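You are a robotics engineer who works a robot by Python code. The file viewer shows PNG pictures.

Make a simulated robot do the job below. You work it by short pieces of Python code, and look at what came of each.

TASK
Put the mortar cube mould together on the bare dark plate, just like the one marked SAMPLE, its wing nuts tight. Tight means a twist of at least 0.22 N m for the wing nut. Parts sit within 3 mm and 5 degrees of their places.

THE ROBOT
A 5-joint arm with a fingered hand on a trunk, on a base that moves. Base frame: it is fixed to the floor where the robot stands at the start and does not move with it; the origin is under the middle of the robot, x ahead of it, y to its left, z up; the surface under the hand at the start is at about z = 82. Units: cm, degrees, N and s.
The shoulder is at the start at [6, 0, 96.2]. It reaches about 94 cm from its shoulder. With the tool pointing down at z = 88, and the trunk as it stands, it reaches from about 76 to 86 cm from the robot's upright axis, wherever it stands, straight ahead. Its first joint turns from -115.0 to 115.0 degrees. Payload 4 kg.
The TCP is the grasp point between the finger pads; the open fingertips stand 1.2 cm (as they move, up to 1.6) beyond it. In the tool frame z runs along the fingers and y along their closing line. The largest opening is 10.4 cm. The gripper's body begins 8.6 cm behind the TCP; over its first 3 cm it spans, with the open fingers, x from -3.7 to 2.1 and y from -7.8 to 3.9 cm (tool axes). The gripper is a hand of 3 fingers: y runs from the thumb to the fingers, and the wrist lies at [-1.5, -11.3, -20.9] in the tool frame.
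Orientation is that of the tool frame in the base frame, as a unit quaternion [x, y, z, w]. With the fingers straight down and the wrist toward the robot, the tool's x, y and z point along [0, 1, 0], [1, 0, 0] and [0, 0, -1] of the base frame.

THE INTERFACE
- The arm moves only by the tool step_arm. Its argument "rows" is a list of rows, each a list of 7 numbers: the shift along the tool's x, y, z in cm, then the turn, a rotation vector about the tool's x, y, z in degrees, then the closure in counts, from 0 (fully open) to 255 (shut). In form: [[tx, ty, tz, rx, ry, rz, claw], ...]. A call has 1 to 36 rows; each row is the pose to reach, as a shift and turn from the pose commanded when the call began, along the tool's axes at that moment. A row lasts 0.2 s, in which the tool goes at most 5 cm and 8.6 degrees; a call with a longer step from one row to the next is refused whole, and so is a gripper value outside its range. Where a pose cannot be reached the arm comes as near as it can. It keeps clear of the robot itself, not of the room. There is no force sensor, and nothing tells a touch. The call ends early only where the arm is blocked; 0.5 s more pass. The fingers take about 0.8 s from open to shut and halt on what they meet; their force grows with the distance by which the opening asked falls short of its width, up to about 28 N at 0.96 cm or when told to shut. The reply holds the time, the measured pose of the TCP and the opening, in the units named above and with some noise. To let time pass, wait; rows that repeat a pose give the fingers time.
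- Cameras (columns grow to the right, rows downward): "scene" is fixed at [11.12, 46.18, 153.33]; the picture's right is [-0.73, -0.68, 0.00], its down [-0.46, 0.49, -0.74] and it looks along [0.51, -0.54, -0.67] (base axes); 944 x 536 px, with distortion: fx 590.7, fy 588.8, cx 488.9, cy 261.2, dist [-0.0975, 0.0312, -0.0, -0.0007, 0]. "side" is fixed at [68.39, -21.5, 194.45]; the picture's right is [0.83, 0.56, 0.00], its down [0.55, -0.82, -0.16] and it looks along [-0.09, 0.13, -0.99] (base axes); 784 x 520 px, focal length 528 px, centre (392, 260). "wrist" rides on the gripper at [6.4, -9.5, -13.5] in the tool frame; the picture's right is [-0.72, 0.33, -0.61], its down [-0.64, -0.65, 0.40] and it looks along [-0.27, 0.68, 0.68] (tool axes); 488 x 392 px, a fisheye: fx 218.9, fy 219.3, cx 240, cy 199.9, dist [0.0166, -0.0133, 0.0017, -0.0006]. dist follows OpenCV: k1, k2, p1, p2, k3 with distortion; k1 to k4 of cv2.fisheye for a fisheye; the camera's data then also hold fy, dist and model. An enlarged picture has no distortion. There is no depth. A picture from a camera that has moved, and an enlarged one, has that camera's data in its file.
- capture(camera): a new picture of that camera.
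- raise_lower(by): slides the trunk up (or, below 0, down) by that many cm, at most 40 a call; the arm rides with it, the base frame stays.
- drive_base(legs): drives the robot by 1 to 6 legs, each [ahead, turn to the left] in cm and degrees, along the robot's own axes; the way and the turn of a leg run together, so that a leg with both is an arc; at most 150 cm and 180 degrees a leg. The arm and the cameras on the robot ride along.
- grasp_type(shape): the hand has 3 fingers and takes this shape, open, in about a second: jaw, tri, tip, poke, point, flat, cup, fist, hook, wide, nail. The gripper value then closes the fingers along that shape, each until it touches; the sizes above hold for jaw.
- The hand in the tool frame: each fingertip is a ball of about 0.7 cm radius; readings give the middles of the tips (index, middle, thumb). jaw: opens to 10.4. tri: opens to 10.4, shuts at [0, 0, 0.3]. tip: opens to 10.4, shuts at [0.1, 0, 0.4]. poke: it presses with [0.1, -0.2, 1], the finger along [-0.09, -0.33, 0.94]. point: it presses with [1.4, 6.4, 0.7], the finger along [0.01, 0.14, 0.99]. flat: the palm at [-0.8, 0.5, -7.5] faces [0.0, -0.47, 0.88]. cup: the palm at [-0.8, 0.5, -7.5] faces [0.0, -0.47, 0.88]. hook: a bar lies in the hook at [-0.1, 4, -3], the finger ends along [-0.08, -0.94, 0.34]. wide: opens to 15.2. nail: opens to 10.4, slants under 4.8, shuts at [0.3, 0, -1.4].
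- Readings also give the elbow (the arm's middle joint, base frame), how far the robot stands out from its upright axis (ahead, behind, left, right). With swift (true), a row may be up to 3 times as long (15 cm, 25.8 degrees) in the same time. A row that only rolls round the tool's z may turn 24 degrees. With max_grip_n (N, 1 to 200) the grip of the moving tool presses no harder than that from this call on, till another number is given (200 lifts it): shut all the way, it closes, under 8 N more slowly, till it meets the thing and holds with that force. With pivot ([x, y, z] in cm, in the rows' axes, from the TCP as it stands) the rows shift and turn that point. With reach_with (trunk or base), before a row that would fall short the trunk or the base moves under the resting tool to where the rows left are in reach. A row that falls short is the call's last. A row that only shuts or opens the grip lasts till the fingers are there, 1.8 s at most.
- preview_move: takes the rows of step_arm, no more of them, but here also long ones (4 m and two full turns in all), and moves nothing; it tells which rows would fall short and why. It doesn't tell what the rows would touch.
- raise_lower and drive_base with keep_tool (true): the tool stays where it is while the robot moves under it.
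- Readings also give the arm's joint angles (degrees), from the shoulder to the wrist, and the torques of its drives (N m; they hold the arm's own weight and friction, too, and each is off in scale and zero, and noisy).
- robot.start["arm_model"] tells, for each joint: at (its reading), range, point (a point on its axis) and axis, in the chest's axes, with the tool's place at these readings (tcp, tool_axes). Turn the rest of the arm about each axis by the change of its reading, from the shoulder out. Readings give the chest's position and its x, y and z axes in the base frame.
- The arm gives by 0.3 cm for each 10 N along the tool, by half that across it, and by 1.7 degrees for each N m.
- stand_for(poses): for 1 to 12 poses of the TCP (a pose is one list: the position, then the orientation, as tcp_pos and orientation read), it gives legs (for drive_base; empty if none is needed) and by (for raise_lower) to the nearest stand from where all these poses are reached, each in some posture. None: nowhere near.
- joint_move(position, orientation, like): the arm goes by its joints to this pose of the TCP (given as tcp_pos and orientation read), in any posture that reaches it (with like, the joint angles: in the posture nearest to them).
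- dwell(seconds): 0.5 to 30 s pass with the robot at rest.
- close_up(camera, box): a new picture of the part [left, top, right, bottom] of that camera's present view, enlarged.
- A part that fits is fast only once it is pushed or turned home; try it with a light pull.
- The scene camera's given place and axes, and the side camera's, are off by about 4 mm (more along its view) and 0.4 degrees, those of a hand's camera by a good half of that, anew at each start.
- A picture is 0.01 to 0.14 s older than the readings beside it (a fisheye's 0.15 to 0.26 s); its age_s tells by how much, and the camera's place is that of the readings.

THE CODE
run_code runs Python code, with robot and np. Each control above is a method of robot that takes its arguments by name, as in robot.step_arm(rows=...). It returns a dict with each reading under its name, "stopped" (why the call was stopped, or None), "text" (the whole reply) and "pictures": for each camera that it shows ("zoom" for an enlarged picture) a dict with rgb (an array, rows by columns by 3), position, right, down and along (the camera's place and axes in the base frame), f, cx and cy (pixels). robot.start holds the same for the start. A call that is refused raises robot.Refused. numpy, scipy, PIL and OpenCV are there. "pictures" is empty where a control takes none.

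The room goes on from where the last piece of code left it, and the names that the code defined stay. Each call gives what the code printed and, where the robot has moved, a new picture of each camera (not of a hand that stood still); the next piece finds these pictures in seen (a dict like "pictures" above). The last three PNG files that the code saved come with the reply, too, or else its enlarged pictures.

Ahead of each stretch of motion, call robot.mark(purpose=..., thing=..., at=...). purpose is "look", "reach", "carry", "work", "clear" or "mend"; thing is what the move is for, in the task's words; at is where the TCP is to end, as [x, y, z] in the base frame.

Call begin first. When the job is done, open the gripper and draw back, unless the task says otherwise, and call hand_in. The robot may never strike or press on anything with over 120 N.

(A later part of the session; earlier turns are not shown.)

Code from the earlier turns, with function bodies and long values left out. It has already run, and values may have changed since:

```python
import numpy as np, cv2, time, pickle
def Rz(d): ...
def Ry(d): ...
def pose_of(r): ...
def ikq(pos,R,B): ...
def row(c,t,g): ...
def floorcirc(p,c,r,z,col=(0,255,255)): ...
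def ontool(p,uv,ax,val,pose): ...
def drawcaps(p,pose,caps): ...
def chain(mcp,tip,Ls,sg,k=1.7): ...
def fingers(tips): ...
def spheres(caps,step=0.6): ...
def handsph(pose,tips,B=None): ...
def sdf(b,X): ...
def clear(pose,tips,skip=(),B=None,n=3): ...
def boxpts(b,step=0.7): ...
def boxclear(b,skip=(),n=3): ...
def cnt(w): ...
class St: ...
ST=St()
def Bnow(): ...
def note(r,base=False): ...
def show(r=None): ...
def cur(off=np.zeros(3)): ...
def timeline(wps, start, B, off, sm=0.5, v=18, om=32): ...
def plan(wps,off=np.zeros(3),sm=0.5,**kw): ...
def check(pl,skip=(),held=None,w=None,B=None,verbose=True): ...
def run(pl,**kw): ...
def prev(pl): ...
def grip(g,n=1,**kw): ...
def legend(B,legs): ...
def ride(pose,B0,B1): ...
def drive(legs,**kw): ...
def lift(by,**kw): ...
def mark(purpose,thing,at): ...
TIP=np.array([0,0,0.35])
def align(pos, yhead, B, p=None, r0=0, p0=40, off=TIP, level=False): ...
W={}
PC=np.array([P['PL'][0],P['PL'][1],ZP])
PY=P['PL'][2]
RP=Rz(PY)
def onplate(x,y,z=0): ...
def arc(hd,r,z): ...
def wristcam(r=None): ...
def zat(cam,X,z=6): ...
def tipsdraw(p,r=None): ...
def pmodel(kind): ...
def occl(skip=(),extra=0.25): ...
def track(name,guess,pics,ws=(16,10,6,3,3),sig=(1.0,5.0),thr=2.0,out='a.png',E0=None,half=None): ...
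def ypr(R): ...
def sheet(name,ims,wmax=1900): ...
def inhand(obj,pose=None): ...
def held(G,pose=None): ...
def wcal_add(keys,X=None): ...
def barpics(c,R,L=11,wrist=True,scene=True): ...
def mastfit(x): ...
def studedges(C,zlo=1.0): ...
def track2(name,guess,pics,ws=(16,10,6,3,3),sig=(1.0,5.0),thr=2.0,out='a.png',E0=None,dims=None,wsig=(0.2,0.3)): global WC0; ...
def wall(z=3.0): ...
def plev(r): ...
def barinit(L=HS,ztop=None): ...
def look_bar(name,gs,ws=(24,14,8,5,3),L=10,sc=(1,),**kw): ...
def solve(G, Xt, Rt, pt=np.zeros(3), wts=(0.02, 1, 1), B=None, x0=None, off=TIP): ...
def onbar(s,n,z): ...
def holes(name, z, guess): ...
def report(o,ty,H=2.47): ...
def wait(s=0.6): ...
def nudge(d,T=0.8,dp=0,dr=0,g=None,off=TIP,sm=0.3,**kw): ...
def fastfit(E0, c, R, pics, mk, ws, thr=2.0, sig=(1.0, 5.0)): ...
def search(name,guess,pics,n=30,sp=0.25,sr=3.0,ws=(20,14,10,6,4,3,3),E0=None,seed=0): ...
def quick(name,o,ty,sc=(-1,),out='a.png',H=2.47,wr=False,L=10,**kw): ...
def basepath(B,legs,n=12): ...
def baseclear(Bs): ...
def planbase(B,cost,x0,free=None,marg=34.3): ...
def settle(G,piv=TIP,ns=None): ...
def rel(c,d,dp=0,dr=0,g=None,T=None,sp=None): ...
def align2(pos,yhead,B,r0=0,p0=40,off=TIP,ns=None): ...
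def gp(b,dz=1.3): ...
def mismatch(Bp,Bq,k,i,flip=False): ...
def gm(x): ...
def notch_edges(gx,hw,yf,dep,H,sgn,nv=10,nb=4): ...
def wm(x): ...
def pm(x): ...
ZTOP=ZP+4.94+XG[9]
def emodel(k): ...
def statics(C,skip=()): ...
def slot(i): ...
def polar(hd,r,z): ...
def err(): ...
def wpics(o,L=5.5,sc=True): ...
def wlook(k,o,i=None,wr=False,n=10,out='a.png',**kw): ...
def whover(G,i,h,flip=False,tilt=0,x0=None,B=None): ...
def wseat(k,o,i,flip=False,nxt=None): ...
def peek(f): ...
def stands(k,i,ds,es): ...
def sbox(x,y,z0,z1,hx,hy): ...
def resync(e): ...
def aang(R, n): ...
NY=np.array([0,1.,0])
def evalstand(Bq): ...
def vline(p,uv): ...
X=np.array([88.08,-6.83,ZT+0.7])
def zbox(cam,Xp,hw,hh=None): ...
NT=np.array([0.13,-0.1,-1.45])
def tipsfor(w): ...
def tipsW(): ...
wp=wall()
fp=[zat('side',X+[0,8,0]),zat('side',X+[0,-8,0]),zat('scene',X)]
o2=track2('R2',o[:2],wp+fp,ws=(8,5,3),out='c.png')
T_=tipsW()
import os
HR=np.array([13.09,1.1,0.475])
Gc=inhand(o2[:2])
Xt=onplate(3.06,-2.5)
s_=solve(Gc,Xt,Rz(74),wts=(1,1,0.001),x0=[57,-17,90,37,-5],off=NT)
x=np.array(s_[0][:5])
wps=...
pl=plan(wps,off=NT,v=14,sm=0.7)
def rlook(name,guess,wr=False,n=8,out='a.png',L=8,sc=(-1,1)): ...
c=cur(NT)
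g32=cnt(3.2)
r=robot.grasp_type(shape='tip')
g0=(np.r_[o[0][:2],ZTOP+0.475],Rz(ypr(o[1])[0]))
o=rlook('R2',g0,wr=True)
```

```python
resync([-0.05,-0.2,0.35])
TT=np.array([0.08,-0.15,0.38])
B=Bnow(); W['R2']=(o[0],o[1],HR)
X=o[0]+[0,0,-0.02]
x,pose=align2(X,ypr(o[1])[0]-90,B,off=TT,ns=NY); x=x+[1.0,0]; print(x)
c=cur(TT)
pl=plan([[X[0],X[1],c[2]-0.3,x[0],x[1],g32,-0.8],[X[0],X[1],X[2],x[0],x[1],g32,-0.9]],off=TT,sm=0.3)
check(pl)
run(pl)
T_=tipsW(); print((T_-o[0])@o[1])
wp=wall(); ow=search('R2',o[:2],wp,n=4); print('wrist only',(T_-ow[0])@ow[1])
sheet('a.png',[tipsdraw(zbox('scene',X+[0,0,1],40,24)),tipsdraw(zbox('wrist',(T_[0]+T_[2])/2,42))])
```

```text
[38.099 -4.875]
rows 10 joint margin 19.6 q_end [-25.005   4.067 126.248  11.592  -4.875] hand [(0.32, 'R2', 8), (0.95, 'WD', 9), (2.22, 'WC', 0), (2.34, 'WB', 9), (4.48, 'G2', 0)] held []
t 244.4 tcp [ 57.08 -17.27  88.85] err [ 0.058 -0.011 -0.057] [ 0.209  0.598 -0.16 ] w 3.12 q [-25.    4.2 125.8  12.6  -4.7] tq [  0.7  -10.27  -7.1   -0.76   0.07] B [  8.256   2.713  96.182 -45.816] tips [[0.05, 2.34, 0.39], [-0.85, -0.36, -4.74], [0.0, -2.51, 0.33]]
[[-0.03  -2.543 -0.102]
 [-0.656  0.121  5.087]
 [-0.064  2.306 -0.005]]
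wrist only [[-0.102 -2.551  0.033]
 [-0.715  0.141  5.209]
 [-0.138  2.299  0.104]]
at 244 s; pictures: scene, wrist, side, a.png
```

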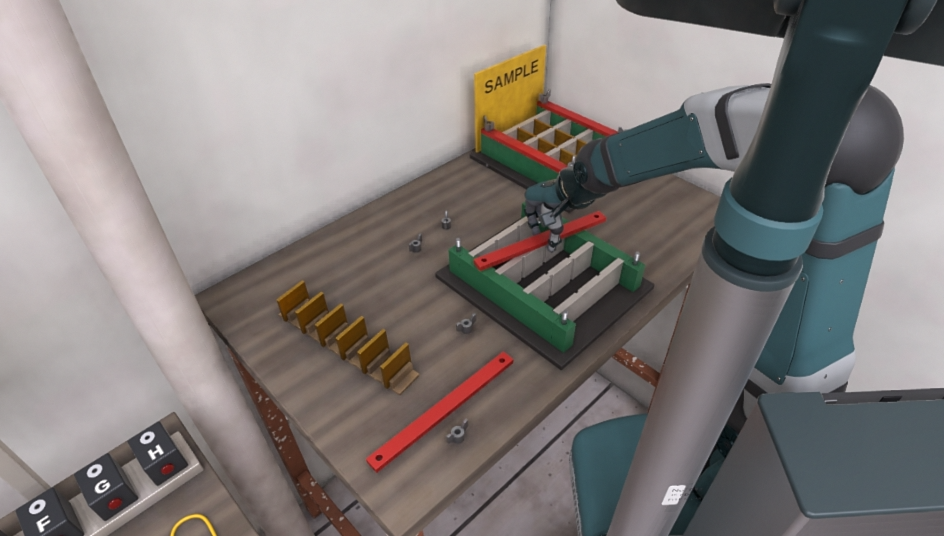

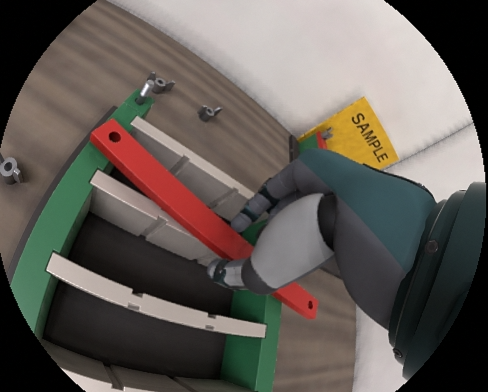

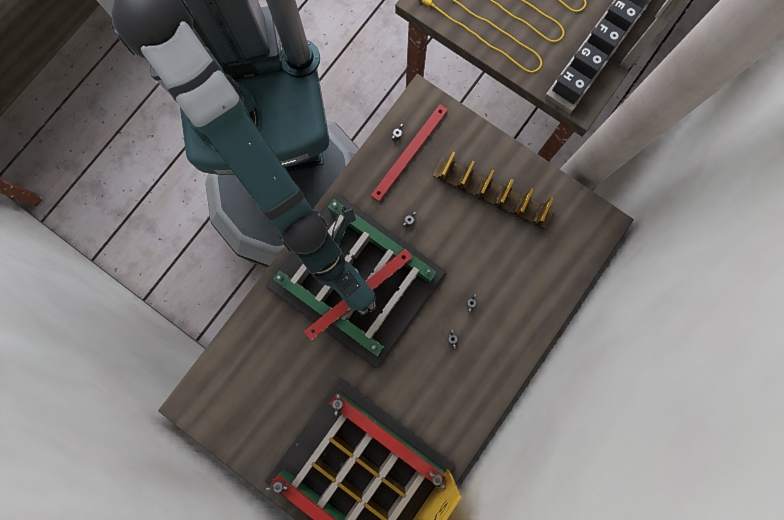

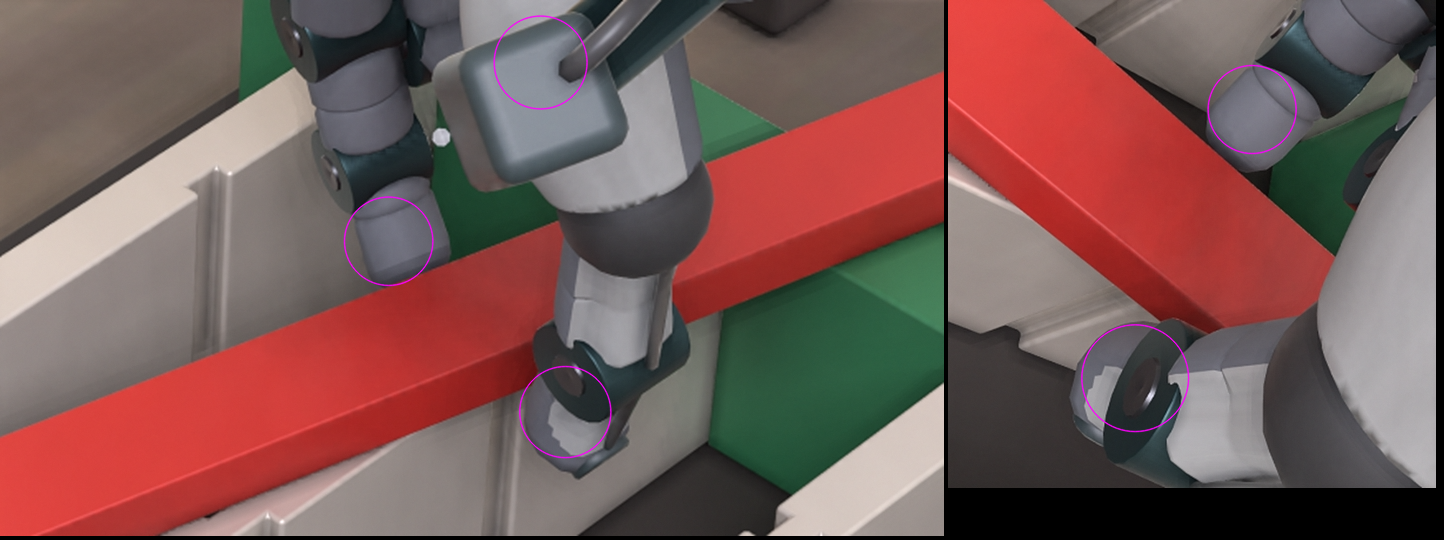

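```python
grip(255,1,max_grip_n=16)
c=cur(TT)
W.pop('R2')
mark('work','far red clamp bar',[57,-17.2,89.2])
run(plan([rel(c,(0,0,0.5),T=0.8)],off=TT,sm=0.3))
o=rlook('R2',(o[0]+[0,0,0.4],o[1]),wr=False)
T_=tipsW(); print((T_-o[0])@o[1])
wp=wall(); ow=search('R2',o[:2],wp,n=4); print('wrist only',(T_-ow[0])@ow[1])
sheet('b.png',[tipsdraw(zbox('scene',X+[0,0,1],40,24)),tipsdraw(zbox('wrist',(T_[0]+T_[2])/2,42))])
```

```text
t 245.9 tcp [ 57.04 -17.25  88.84] err [ 0.018  0.009 -0.067] [ 0.303  0.668 -0.07 ] w 1.85 q [-25.    4.2 125.8  12.6  -4.7] tq [  0.39 -10.71  -8.14  -0.99   0.09] B [  8.257   2.713  96.182 -45.816] tips [[-0.02, 1.52, 0.33], [-0.8, -0.27, -5.2], [0.03, -1.55, 0.27]]
t 247.3 tcp [ 57.06 -17.13  89.24] err [ 0.038  0.129 -0.167] [ 0.393  0.734 -0.163] w 1.84 q [-25.1   3.9 125.5  13.3  -4.7] tq [  0.45 -12.51  -9.18  -1.1    0.14] B [  8.259   2.712  96.182 -45.816] tips [[-0.02, 1.52, 0.33], [-0.82, -0.26, -5.9], [0.03, -1.55, 0.27]]
R2 c [ 57.017 -17.146  88.847] plate [ 3.115 -2.485  5.777] ypr [75.321  1.417 -0.912] moved [ 0.     0.    -0.     0.001  0.005 -0.001] sd [0.003 0.005 0.004 0.054 0.16  0.019] fit 645 1.0 12 1.0 wcam [-0.186  0.466  0.262  0.352  0.08   0.231]
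[[-0.011 -1.558  0.044]
 [-0.654  0.142  6.314]
 [ 0.043  1.511  0.142]]
wrist only [[-0.009 -1.523 -0.006]
 [-0.617  0.231  6.253]
 [ 0.045  1.547  0.065]]
at 247 s; pictures: scene, wrist, side, a.png, b.png
```

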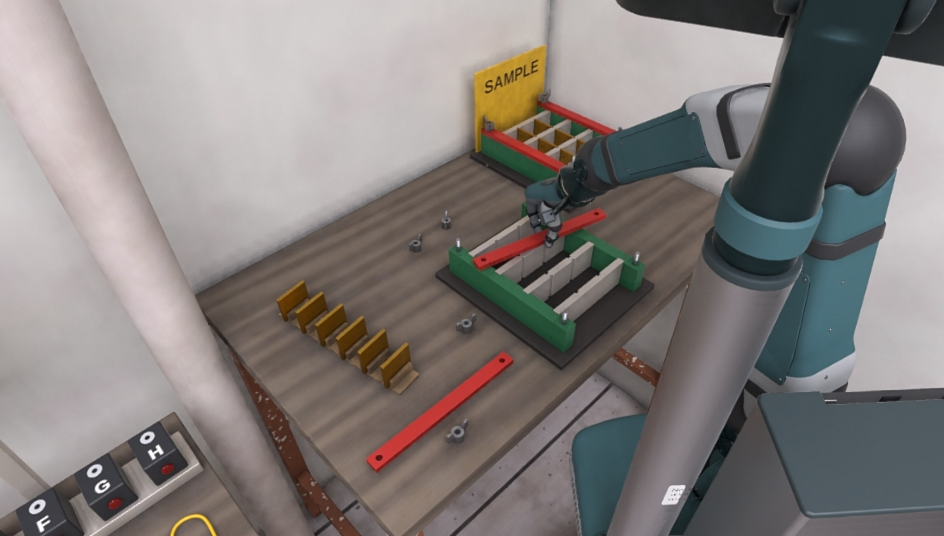

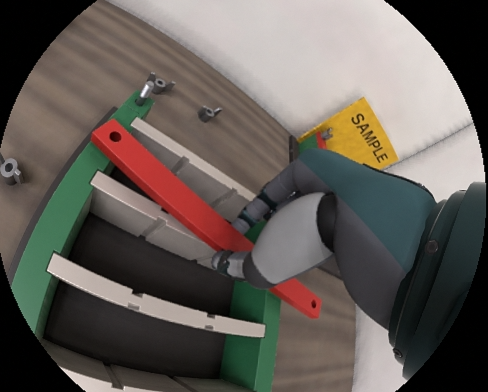

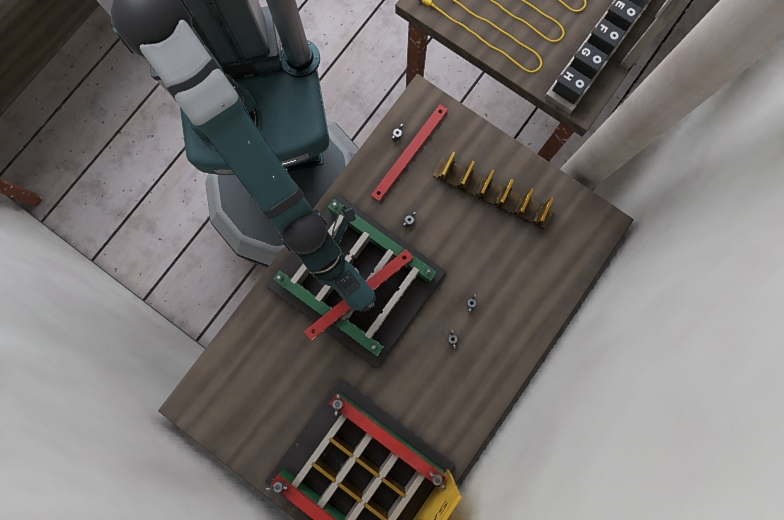

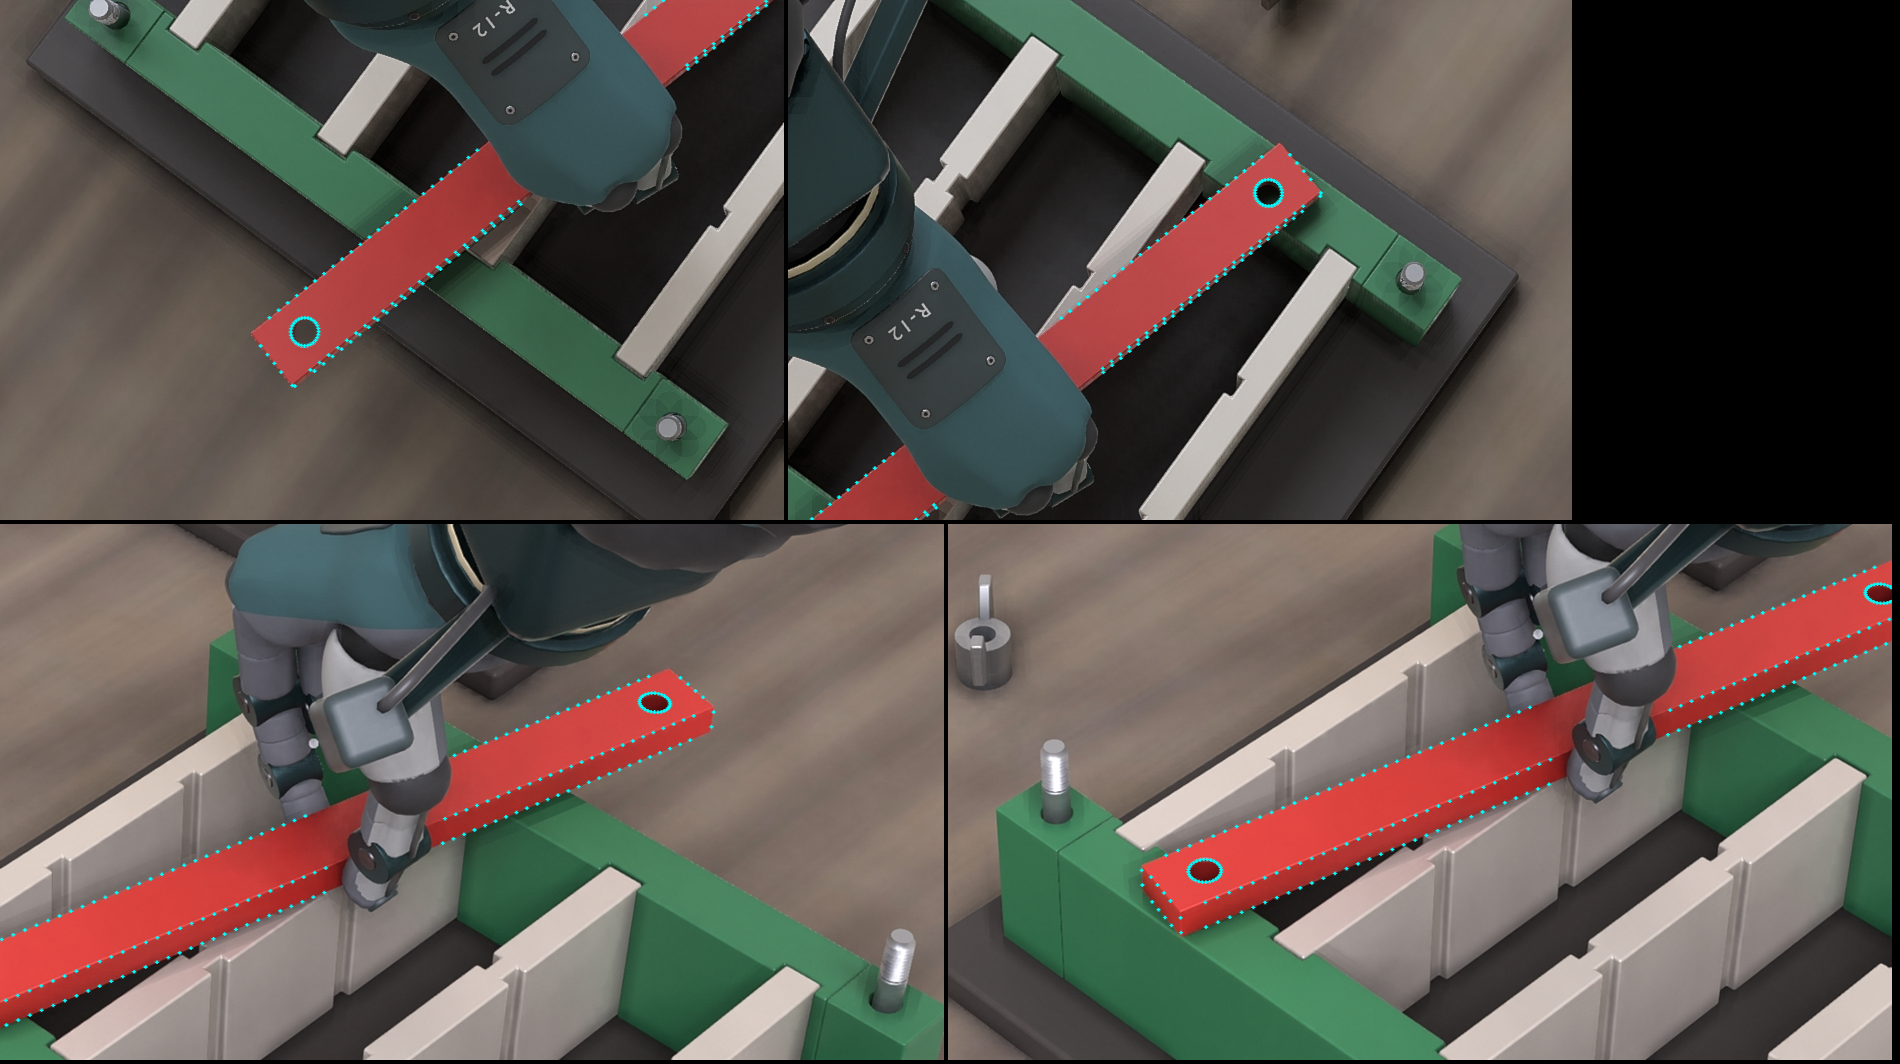

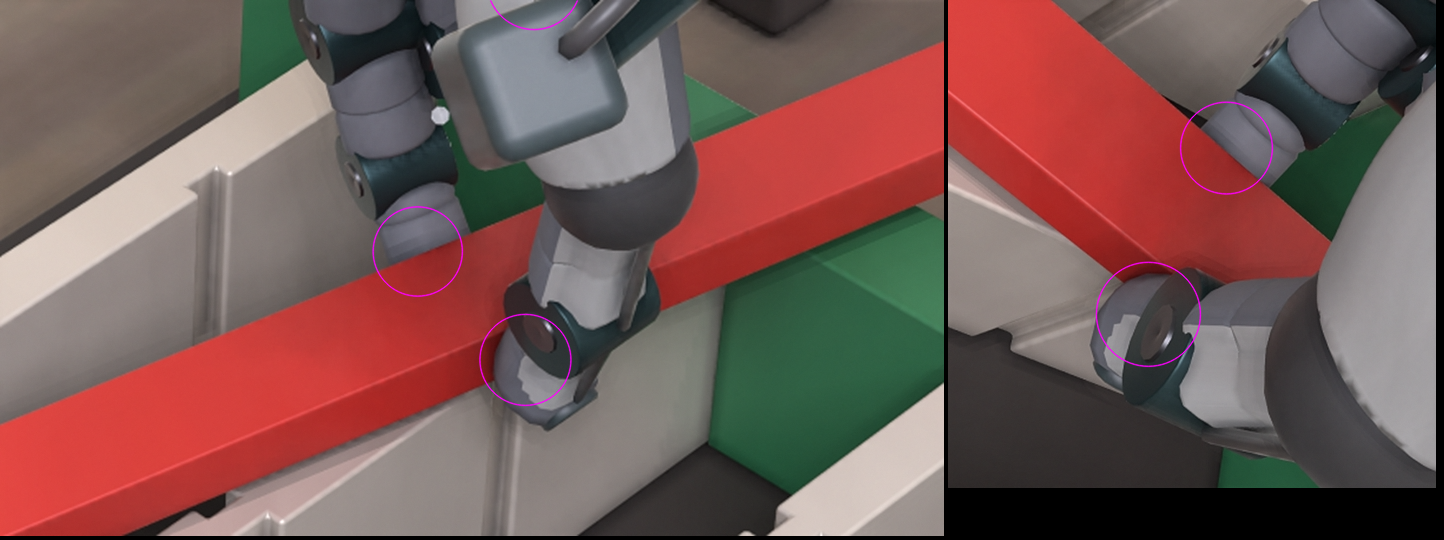

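```python
def twistwps(X,y0,y1,B,off,n=6,dz=0,lean=0,x0=None,sp=None,ns=None):
    c=cur(off); x=np.array(c[3:5]) if x0 is None else np.array(x0); out=[]
    for i in range(1,n+1):
        Xi=np.array(X,float)+np.array([0,0,dz*i/n])
        x,pose=align2(Xi,y0+(y1-y0)*i/n,B,r0=x[1],p0=x[0],off=off,ns=NY if ns is None else ns)
        out.append(list(Xi)+[x[0]+lean,x[1],255]+([sp] if sp else []))
    return out,pose
c=cur(TIP); B=Bnow()
y0=np.degrees(np.arctan2(ST.cmd[1][1,1],ST.cmd[1][0,1])); print(y0)
wps,pose=twistwps(c[:3],y0,-42,B,TIP,n=5,dz=0.1,lean=0.7)
print(np.round(wps,1), aang(pose[1],pose[1][:,1]))
pl=plan(wps,off=TIP,om=20,sm=0.5); check(pl,w=2.0)
run(pl)
P_=pose_of(ST.last); yh=np.degrees(np.arctan2(P_[1][1,1],P_[1][0,1])); print(yh)
o=rlook('R2',[(o[0],Rz(yh+90+d)@Ry(-2)) for d in (0,5,10,15)],n=12)
T_=tipsW(); print((T_-o[0])@o[1])
sheet('b.png',[tipsdraw(zbox('scene',X+[0,0,1],40,24)),tipsdraw(zbox('wrist',(T_[0]+T_[2])/2,42))])
```

```text
-16.91594499289346
[[ 57.  -17.3  89.1  37.7   0.8 255. ]
 [ 57.  -17.3  89.1  37.9   6.6 255. ]
 [ 57.  -17.3  89.1  38.3  12.4 255. ]
 [ 57.  -17.3  89.1  39.1  18.2 255. ]
 [ 57.  -17.3  89.2  40.3  24.2 255. ]] 15.12794425421198
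rows 11 joint margin 17.3 q_end [-22.912   2.085 129.664   7.997  24.186] hand [(0.63, 'WD', 9), (3.03, 'WB', 0), (3.06, 'WC', 0), (3.7, 'G2', 10)] held []
t 249.9 tcp [ 57.   -17.4   89.39] err [ 0.042 -0.055 -0.105] [0.122 0.725 0.317] w 1.74 q [-22.9   2.2 129.3   8.9  23.8] tq [  0.48 -11.05  -8.72  -1.13   0.16] B [  8.262   2.71   96.181 -45.816] tips [[-0.06, 1.42, 0.39], [-0.82, -0.26, -5.9], [-0.34, -1.46, 0.35]]
-41.68144747516137
R2 c [ 56.95  -17.41   89.056] plate [ 3.059 -2.752  5.986] ypr [60.122 -3.176 -2.202] moved [-0.     0.    -0.     0.012  0.022  0.001] sd [0.004 0.005 0.004 0.085 0.133 0.022] fit 608 0.99 12 1.0 wcam [-0.186  0.466  0.262  0.352  0.08   0.231]
[[-0.159 -1.442 -0.104]
 [-1.88   0.376  5.954]
 [ 0.035  1.445 -0.04 ]]
at 250 s; pictures: scene, wrist, side, a.png, b.png
```

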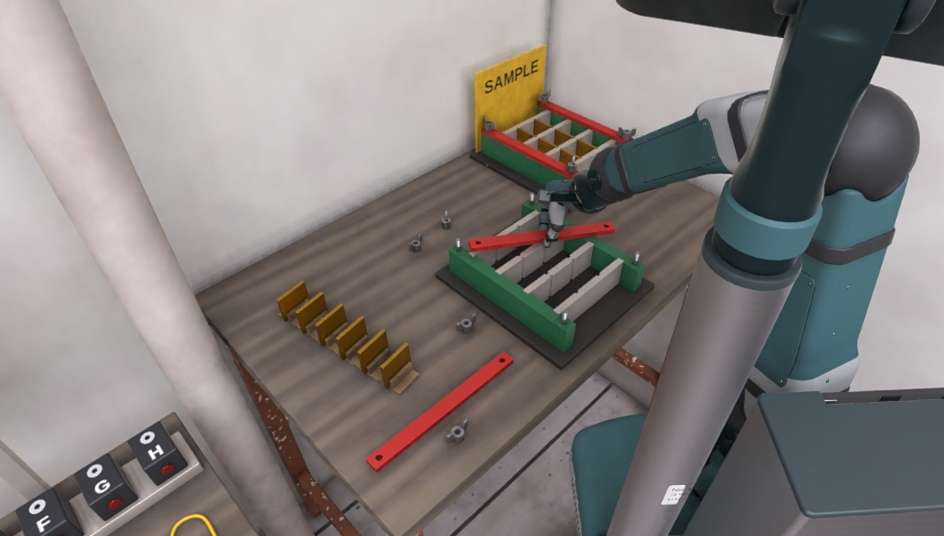

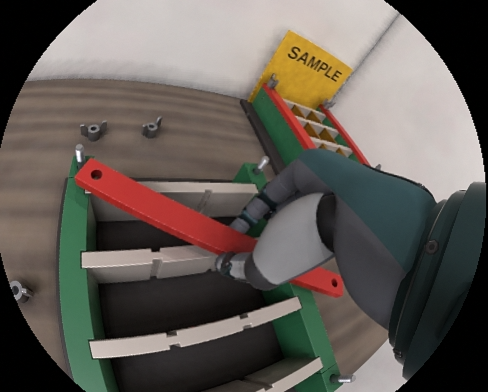

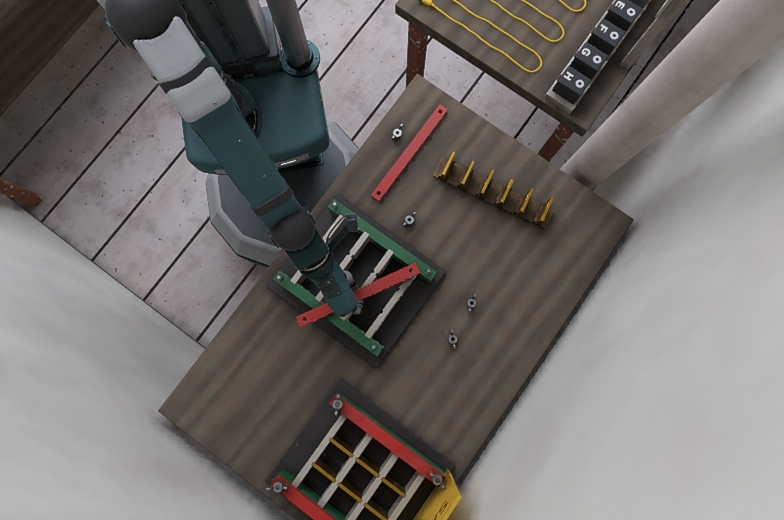

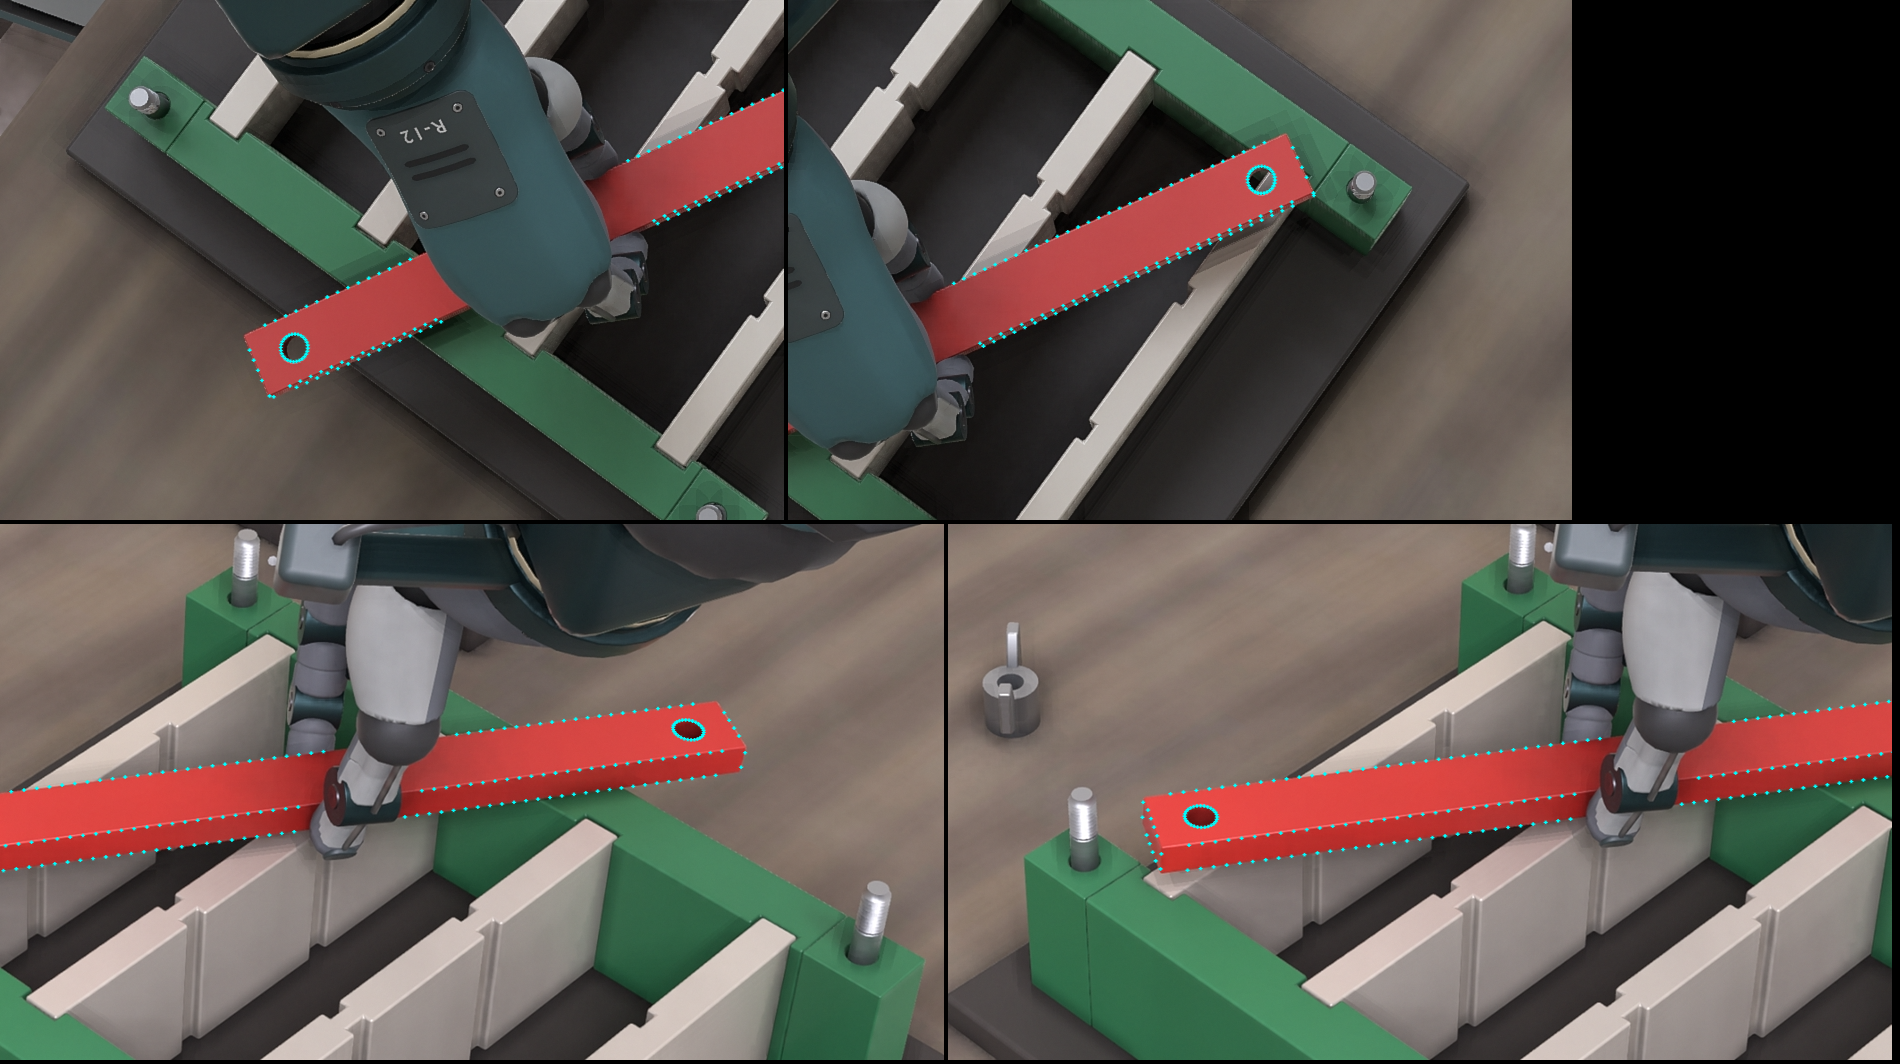

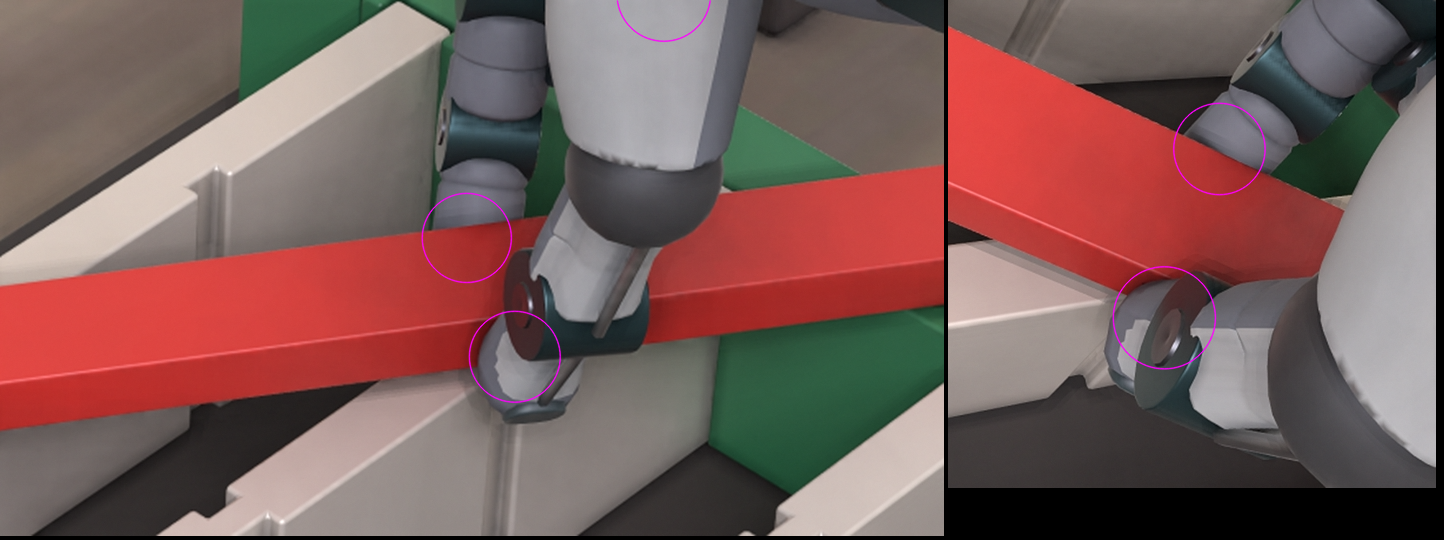

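```python
ARv=np.array([0,.602,.799])
def beff(o,P=None):
    P=P or pose_of(ST.last); a=o[1].T@(P[1]@ARv); s=-np.sign(a[1])
    return np.degrees(np.arctan2(a[0]*s,-a[1]*s)),a
print(beff(o))
BL=np.array([-6.1,44.5,96.18,-20])
for nm,v in (('R2',-9.28),('R1',9.28)):
    Xq=onplate(0,v); Xq[2]=91
    x,pose=align2(Xq,PY-90,BL,r0=55,p0=55,ns=NY); print(nm,x,beff((Xq,RP),pose),np.round(ikq(*pose,BL)))
c=cur(TIP)
wps,pose=twistwps(c[:3],-42,-66,B,TIP,n=6,dz=0.15,lean=0.5)
print(np.round(wps,1), aang(pose[1],pose[1][:,1]))
pl=plan(wps,off=TIP,om=20,sm=0.5); check(pl,w=2.0)
```

```text
(np.float64(5.884977346540142), array([ 0.062, -0.598, -0.8  ]))
R2 [50.735 51.974] (np.float64(38.98962274917143), array([ 0.487, -0.602, -0.633])) [33. 64. 34. 32. 52.]
R1 [64.438 68.873] (np.float64(48.15967672006502), array([ 0.672, -0.602, -0.432])) [ 24.  34.  98. -16.  69.]
[[ 57.  -17.3  89.2  41.3  29.1 255. ]
 [ 57.  -17.3  89.2  42.8  34.1 255. ]
 [ 57.  -17.3  89.2  44.7  39.2 255. ]
 [ 57.  -17.3  89.3  47.1  44.6 255. ]
 [ 57.  -17.3  89.3  50.3  50.4 255. ]
 [ 57.  -17.3  89.3  54.4  56.6 255. ]] 42.40555886179065
rows 12 joint margin 4.1 q_end [-21.64    0.558 142.864 -17.781  56.616] hand [(0.59, 'WD', 5), (2.57, 'G2', 11), (3.22, 'WC', 10), (3.68, 'WB', 0)] held []
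at 250 s; pictures: none, as the robot has not moved
```

```python
c=cur(TIP)
wps,pose=twistwps(c[:3]+[0,0,1.0],-42,-65,B,TIP,n=6,dz=5.9,lean=0.3)
wps=[[c[0],c[1],c[2]+0.9,c[3],c[4],255,-0.4]]+wps
e=wps[-1]
Gc=inhand(o)
pl=plan(wps,off=TIP,om=24,sm=0.4); check(pl,held=(Gc[0],Gc[1],HR),w=2.0)
print(np.round(e,1),aang(pose[1],pose[1][:,1]))
run(pl)
o=rlook('R2',[held(Gc),(held(Gc)[0],held(Gc)[1]@Rz(-5))],n=14)
T_=tipsW(); print((T_-o[0])@o[1], beff(o))
print('low end',RP.T@(o[0]+o[1]@np.array([-13.09,0,-0.475])-np.r_[PC[:2],ZTOP]))
```

```text
rows 12 joint margin 9.3 q_end [-21.67   -8.702 137.268  -1.579  54.993] hand [(0.72, 'WD', 0), (3.36, 'WC', 0), (3.7, 'WB', 0), (3.77, 'G2', 0)] held [(0.19, 'G2', 0), (0.57, 'WD', 0), (1.06, 'WC', 0), (1.11, 'sFL', 1), (2.73, 'WA', 11)]
[ 57.  -17.3  96.1  53.   55.  255. ] 40.672511982041755
t 253.2 tcp [ 57.02 -17.38  96.24] err [ 0.205 -0.006 -0.082] [0.148 0.665 0.299] w 1.78 q [-21.7  -8.6 136.8  -0.5  54.6] tq [ 0.25 -8.58 -9.55 -1.82  0.22] B [  8.264   2.709  96.181 -45.816] tips [[-0.06, 1.42, 0.39], [-0.82, -0.26, -5.9], [0.03, -1.54, 0.33]]
R2 c [ 57.368 -17.2    95.28 ] plate [ 3.468 -2.525 12.21 ] ypr [ 29.88  -32.474  19.981] moved [ 0.007  0.007 -0.044  1.458  0.731  1.063] sd [0.01  0.006 0.012 0.327 0.17  0.237] fit 262 0.77 12 1.0 wcam [-0.186  0.466  0.262  0.352  0.08   0.231]
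[[ 0.129 -1.116  1.099]
 [-1.422  2.701  6.196]
 [ 0.313  1.668  0.105]] (np.float64(5.923866850360465), array([ 0.088, -0.849, -0.522]))
low end [-5.981 -7.766 -0.092]
at 253 s; pictures: scene, wrist, side, a.png
```

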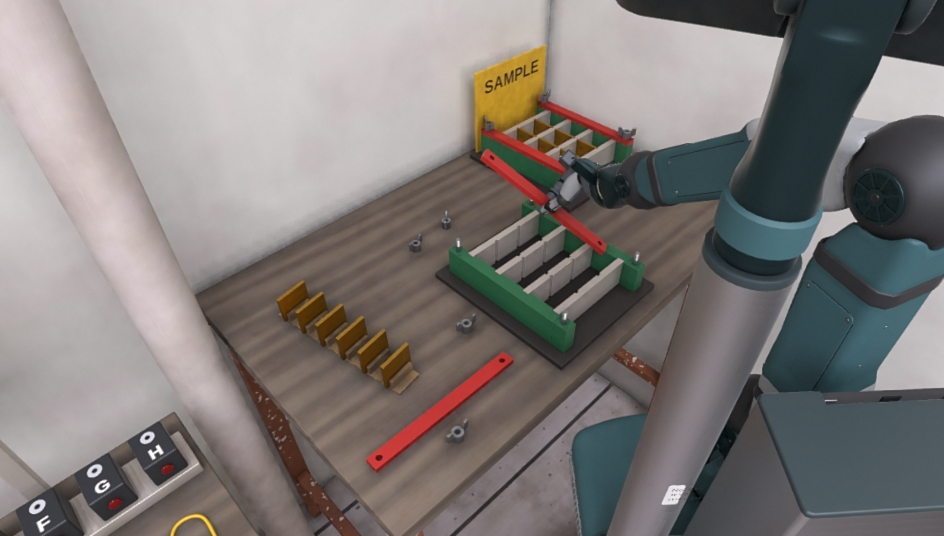

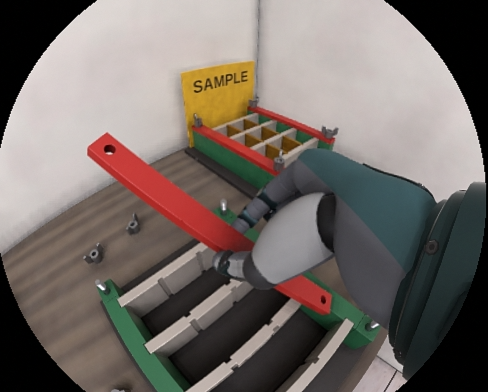

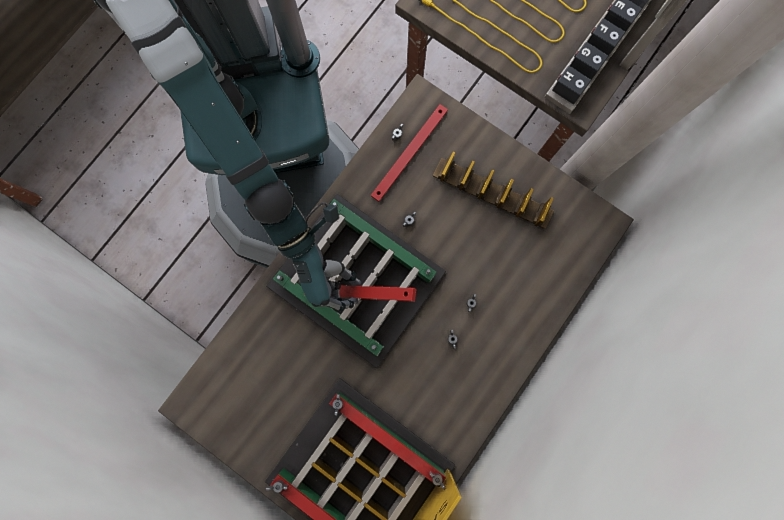

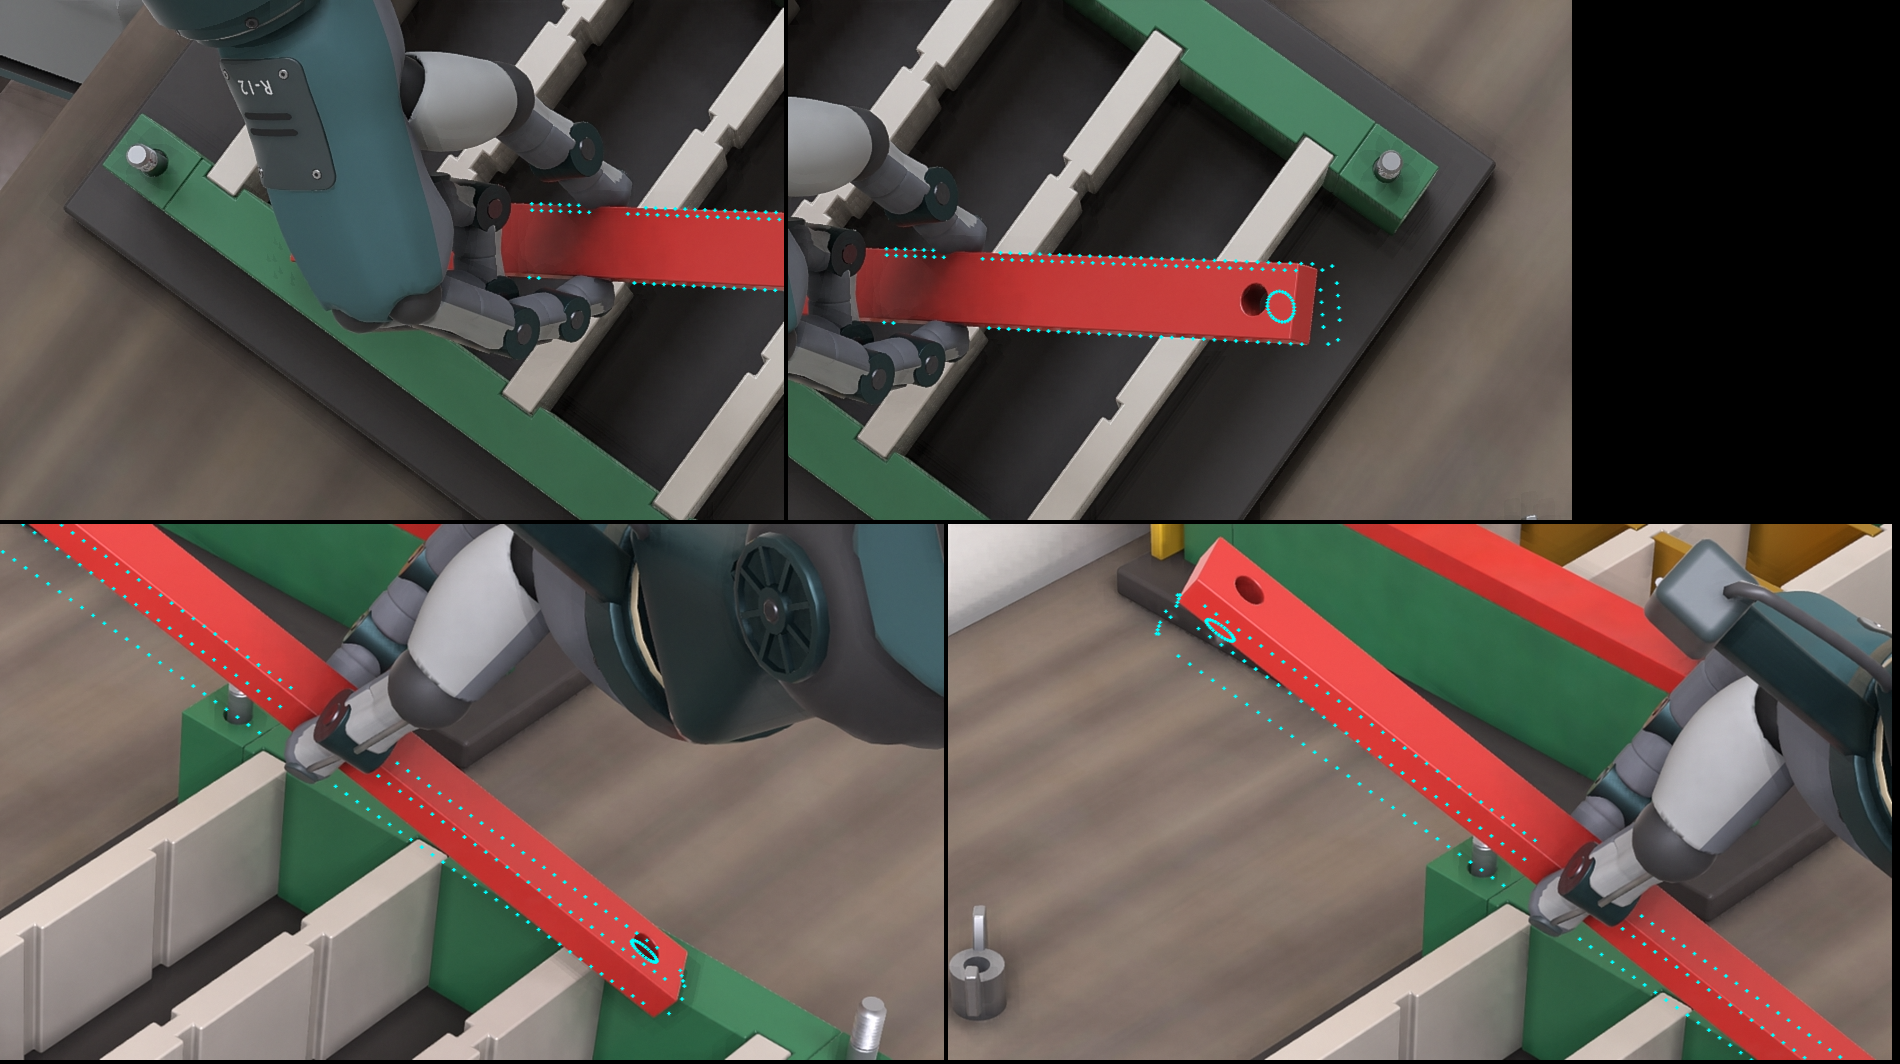

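```python
cc=tipsW()[[0,2]].mean(0)
gs=[(cc,Rz(y)@Ry(-t)) for y in (26,29,32) for t in (32,35,38)]
o=rlook('R2',gs,n=24,wr=True)
T_=tipsW(); print((T_-o[0])@o[1], beff(o))
for s in (-1,1): print('low end',RP.T@(o[0]+o[1]@np.array([-13.09,1.1*s,-0.475])-np.r_[PC[:2],ZTOP]))
```

```text
R2 c [ 57.078 -17.48   96.098] plate [ 3.189 -2.816 13.028] ypr [ 29.437 -35.882  -1.906] moved [ 0.001 -0.018 -0.009 -0.091 -0.08  -0.019] sd [0.005 0.004 0.005 0.095 0.056 0.081] fit 856 0.96 1441 0.93 wcam [-0.272  0.348  0.281 -0.28  -0.031 -0.06 ]
[[ 0.01  -1.3   -0.296]
 [-1.188  0.303  5.945]
 [ 0.176  1.655 -0.177]] (np.float64(4.407828271358119), array([ 0.045, -0.589, -0.807]))
low end [-5.276 -8.874  0.103]
low end [-6.319 -6.938  0.044]
at 253 s; pictures: a.png
```

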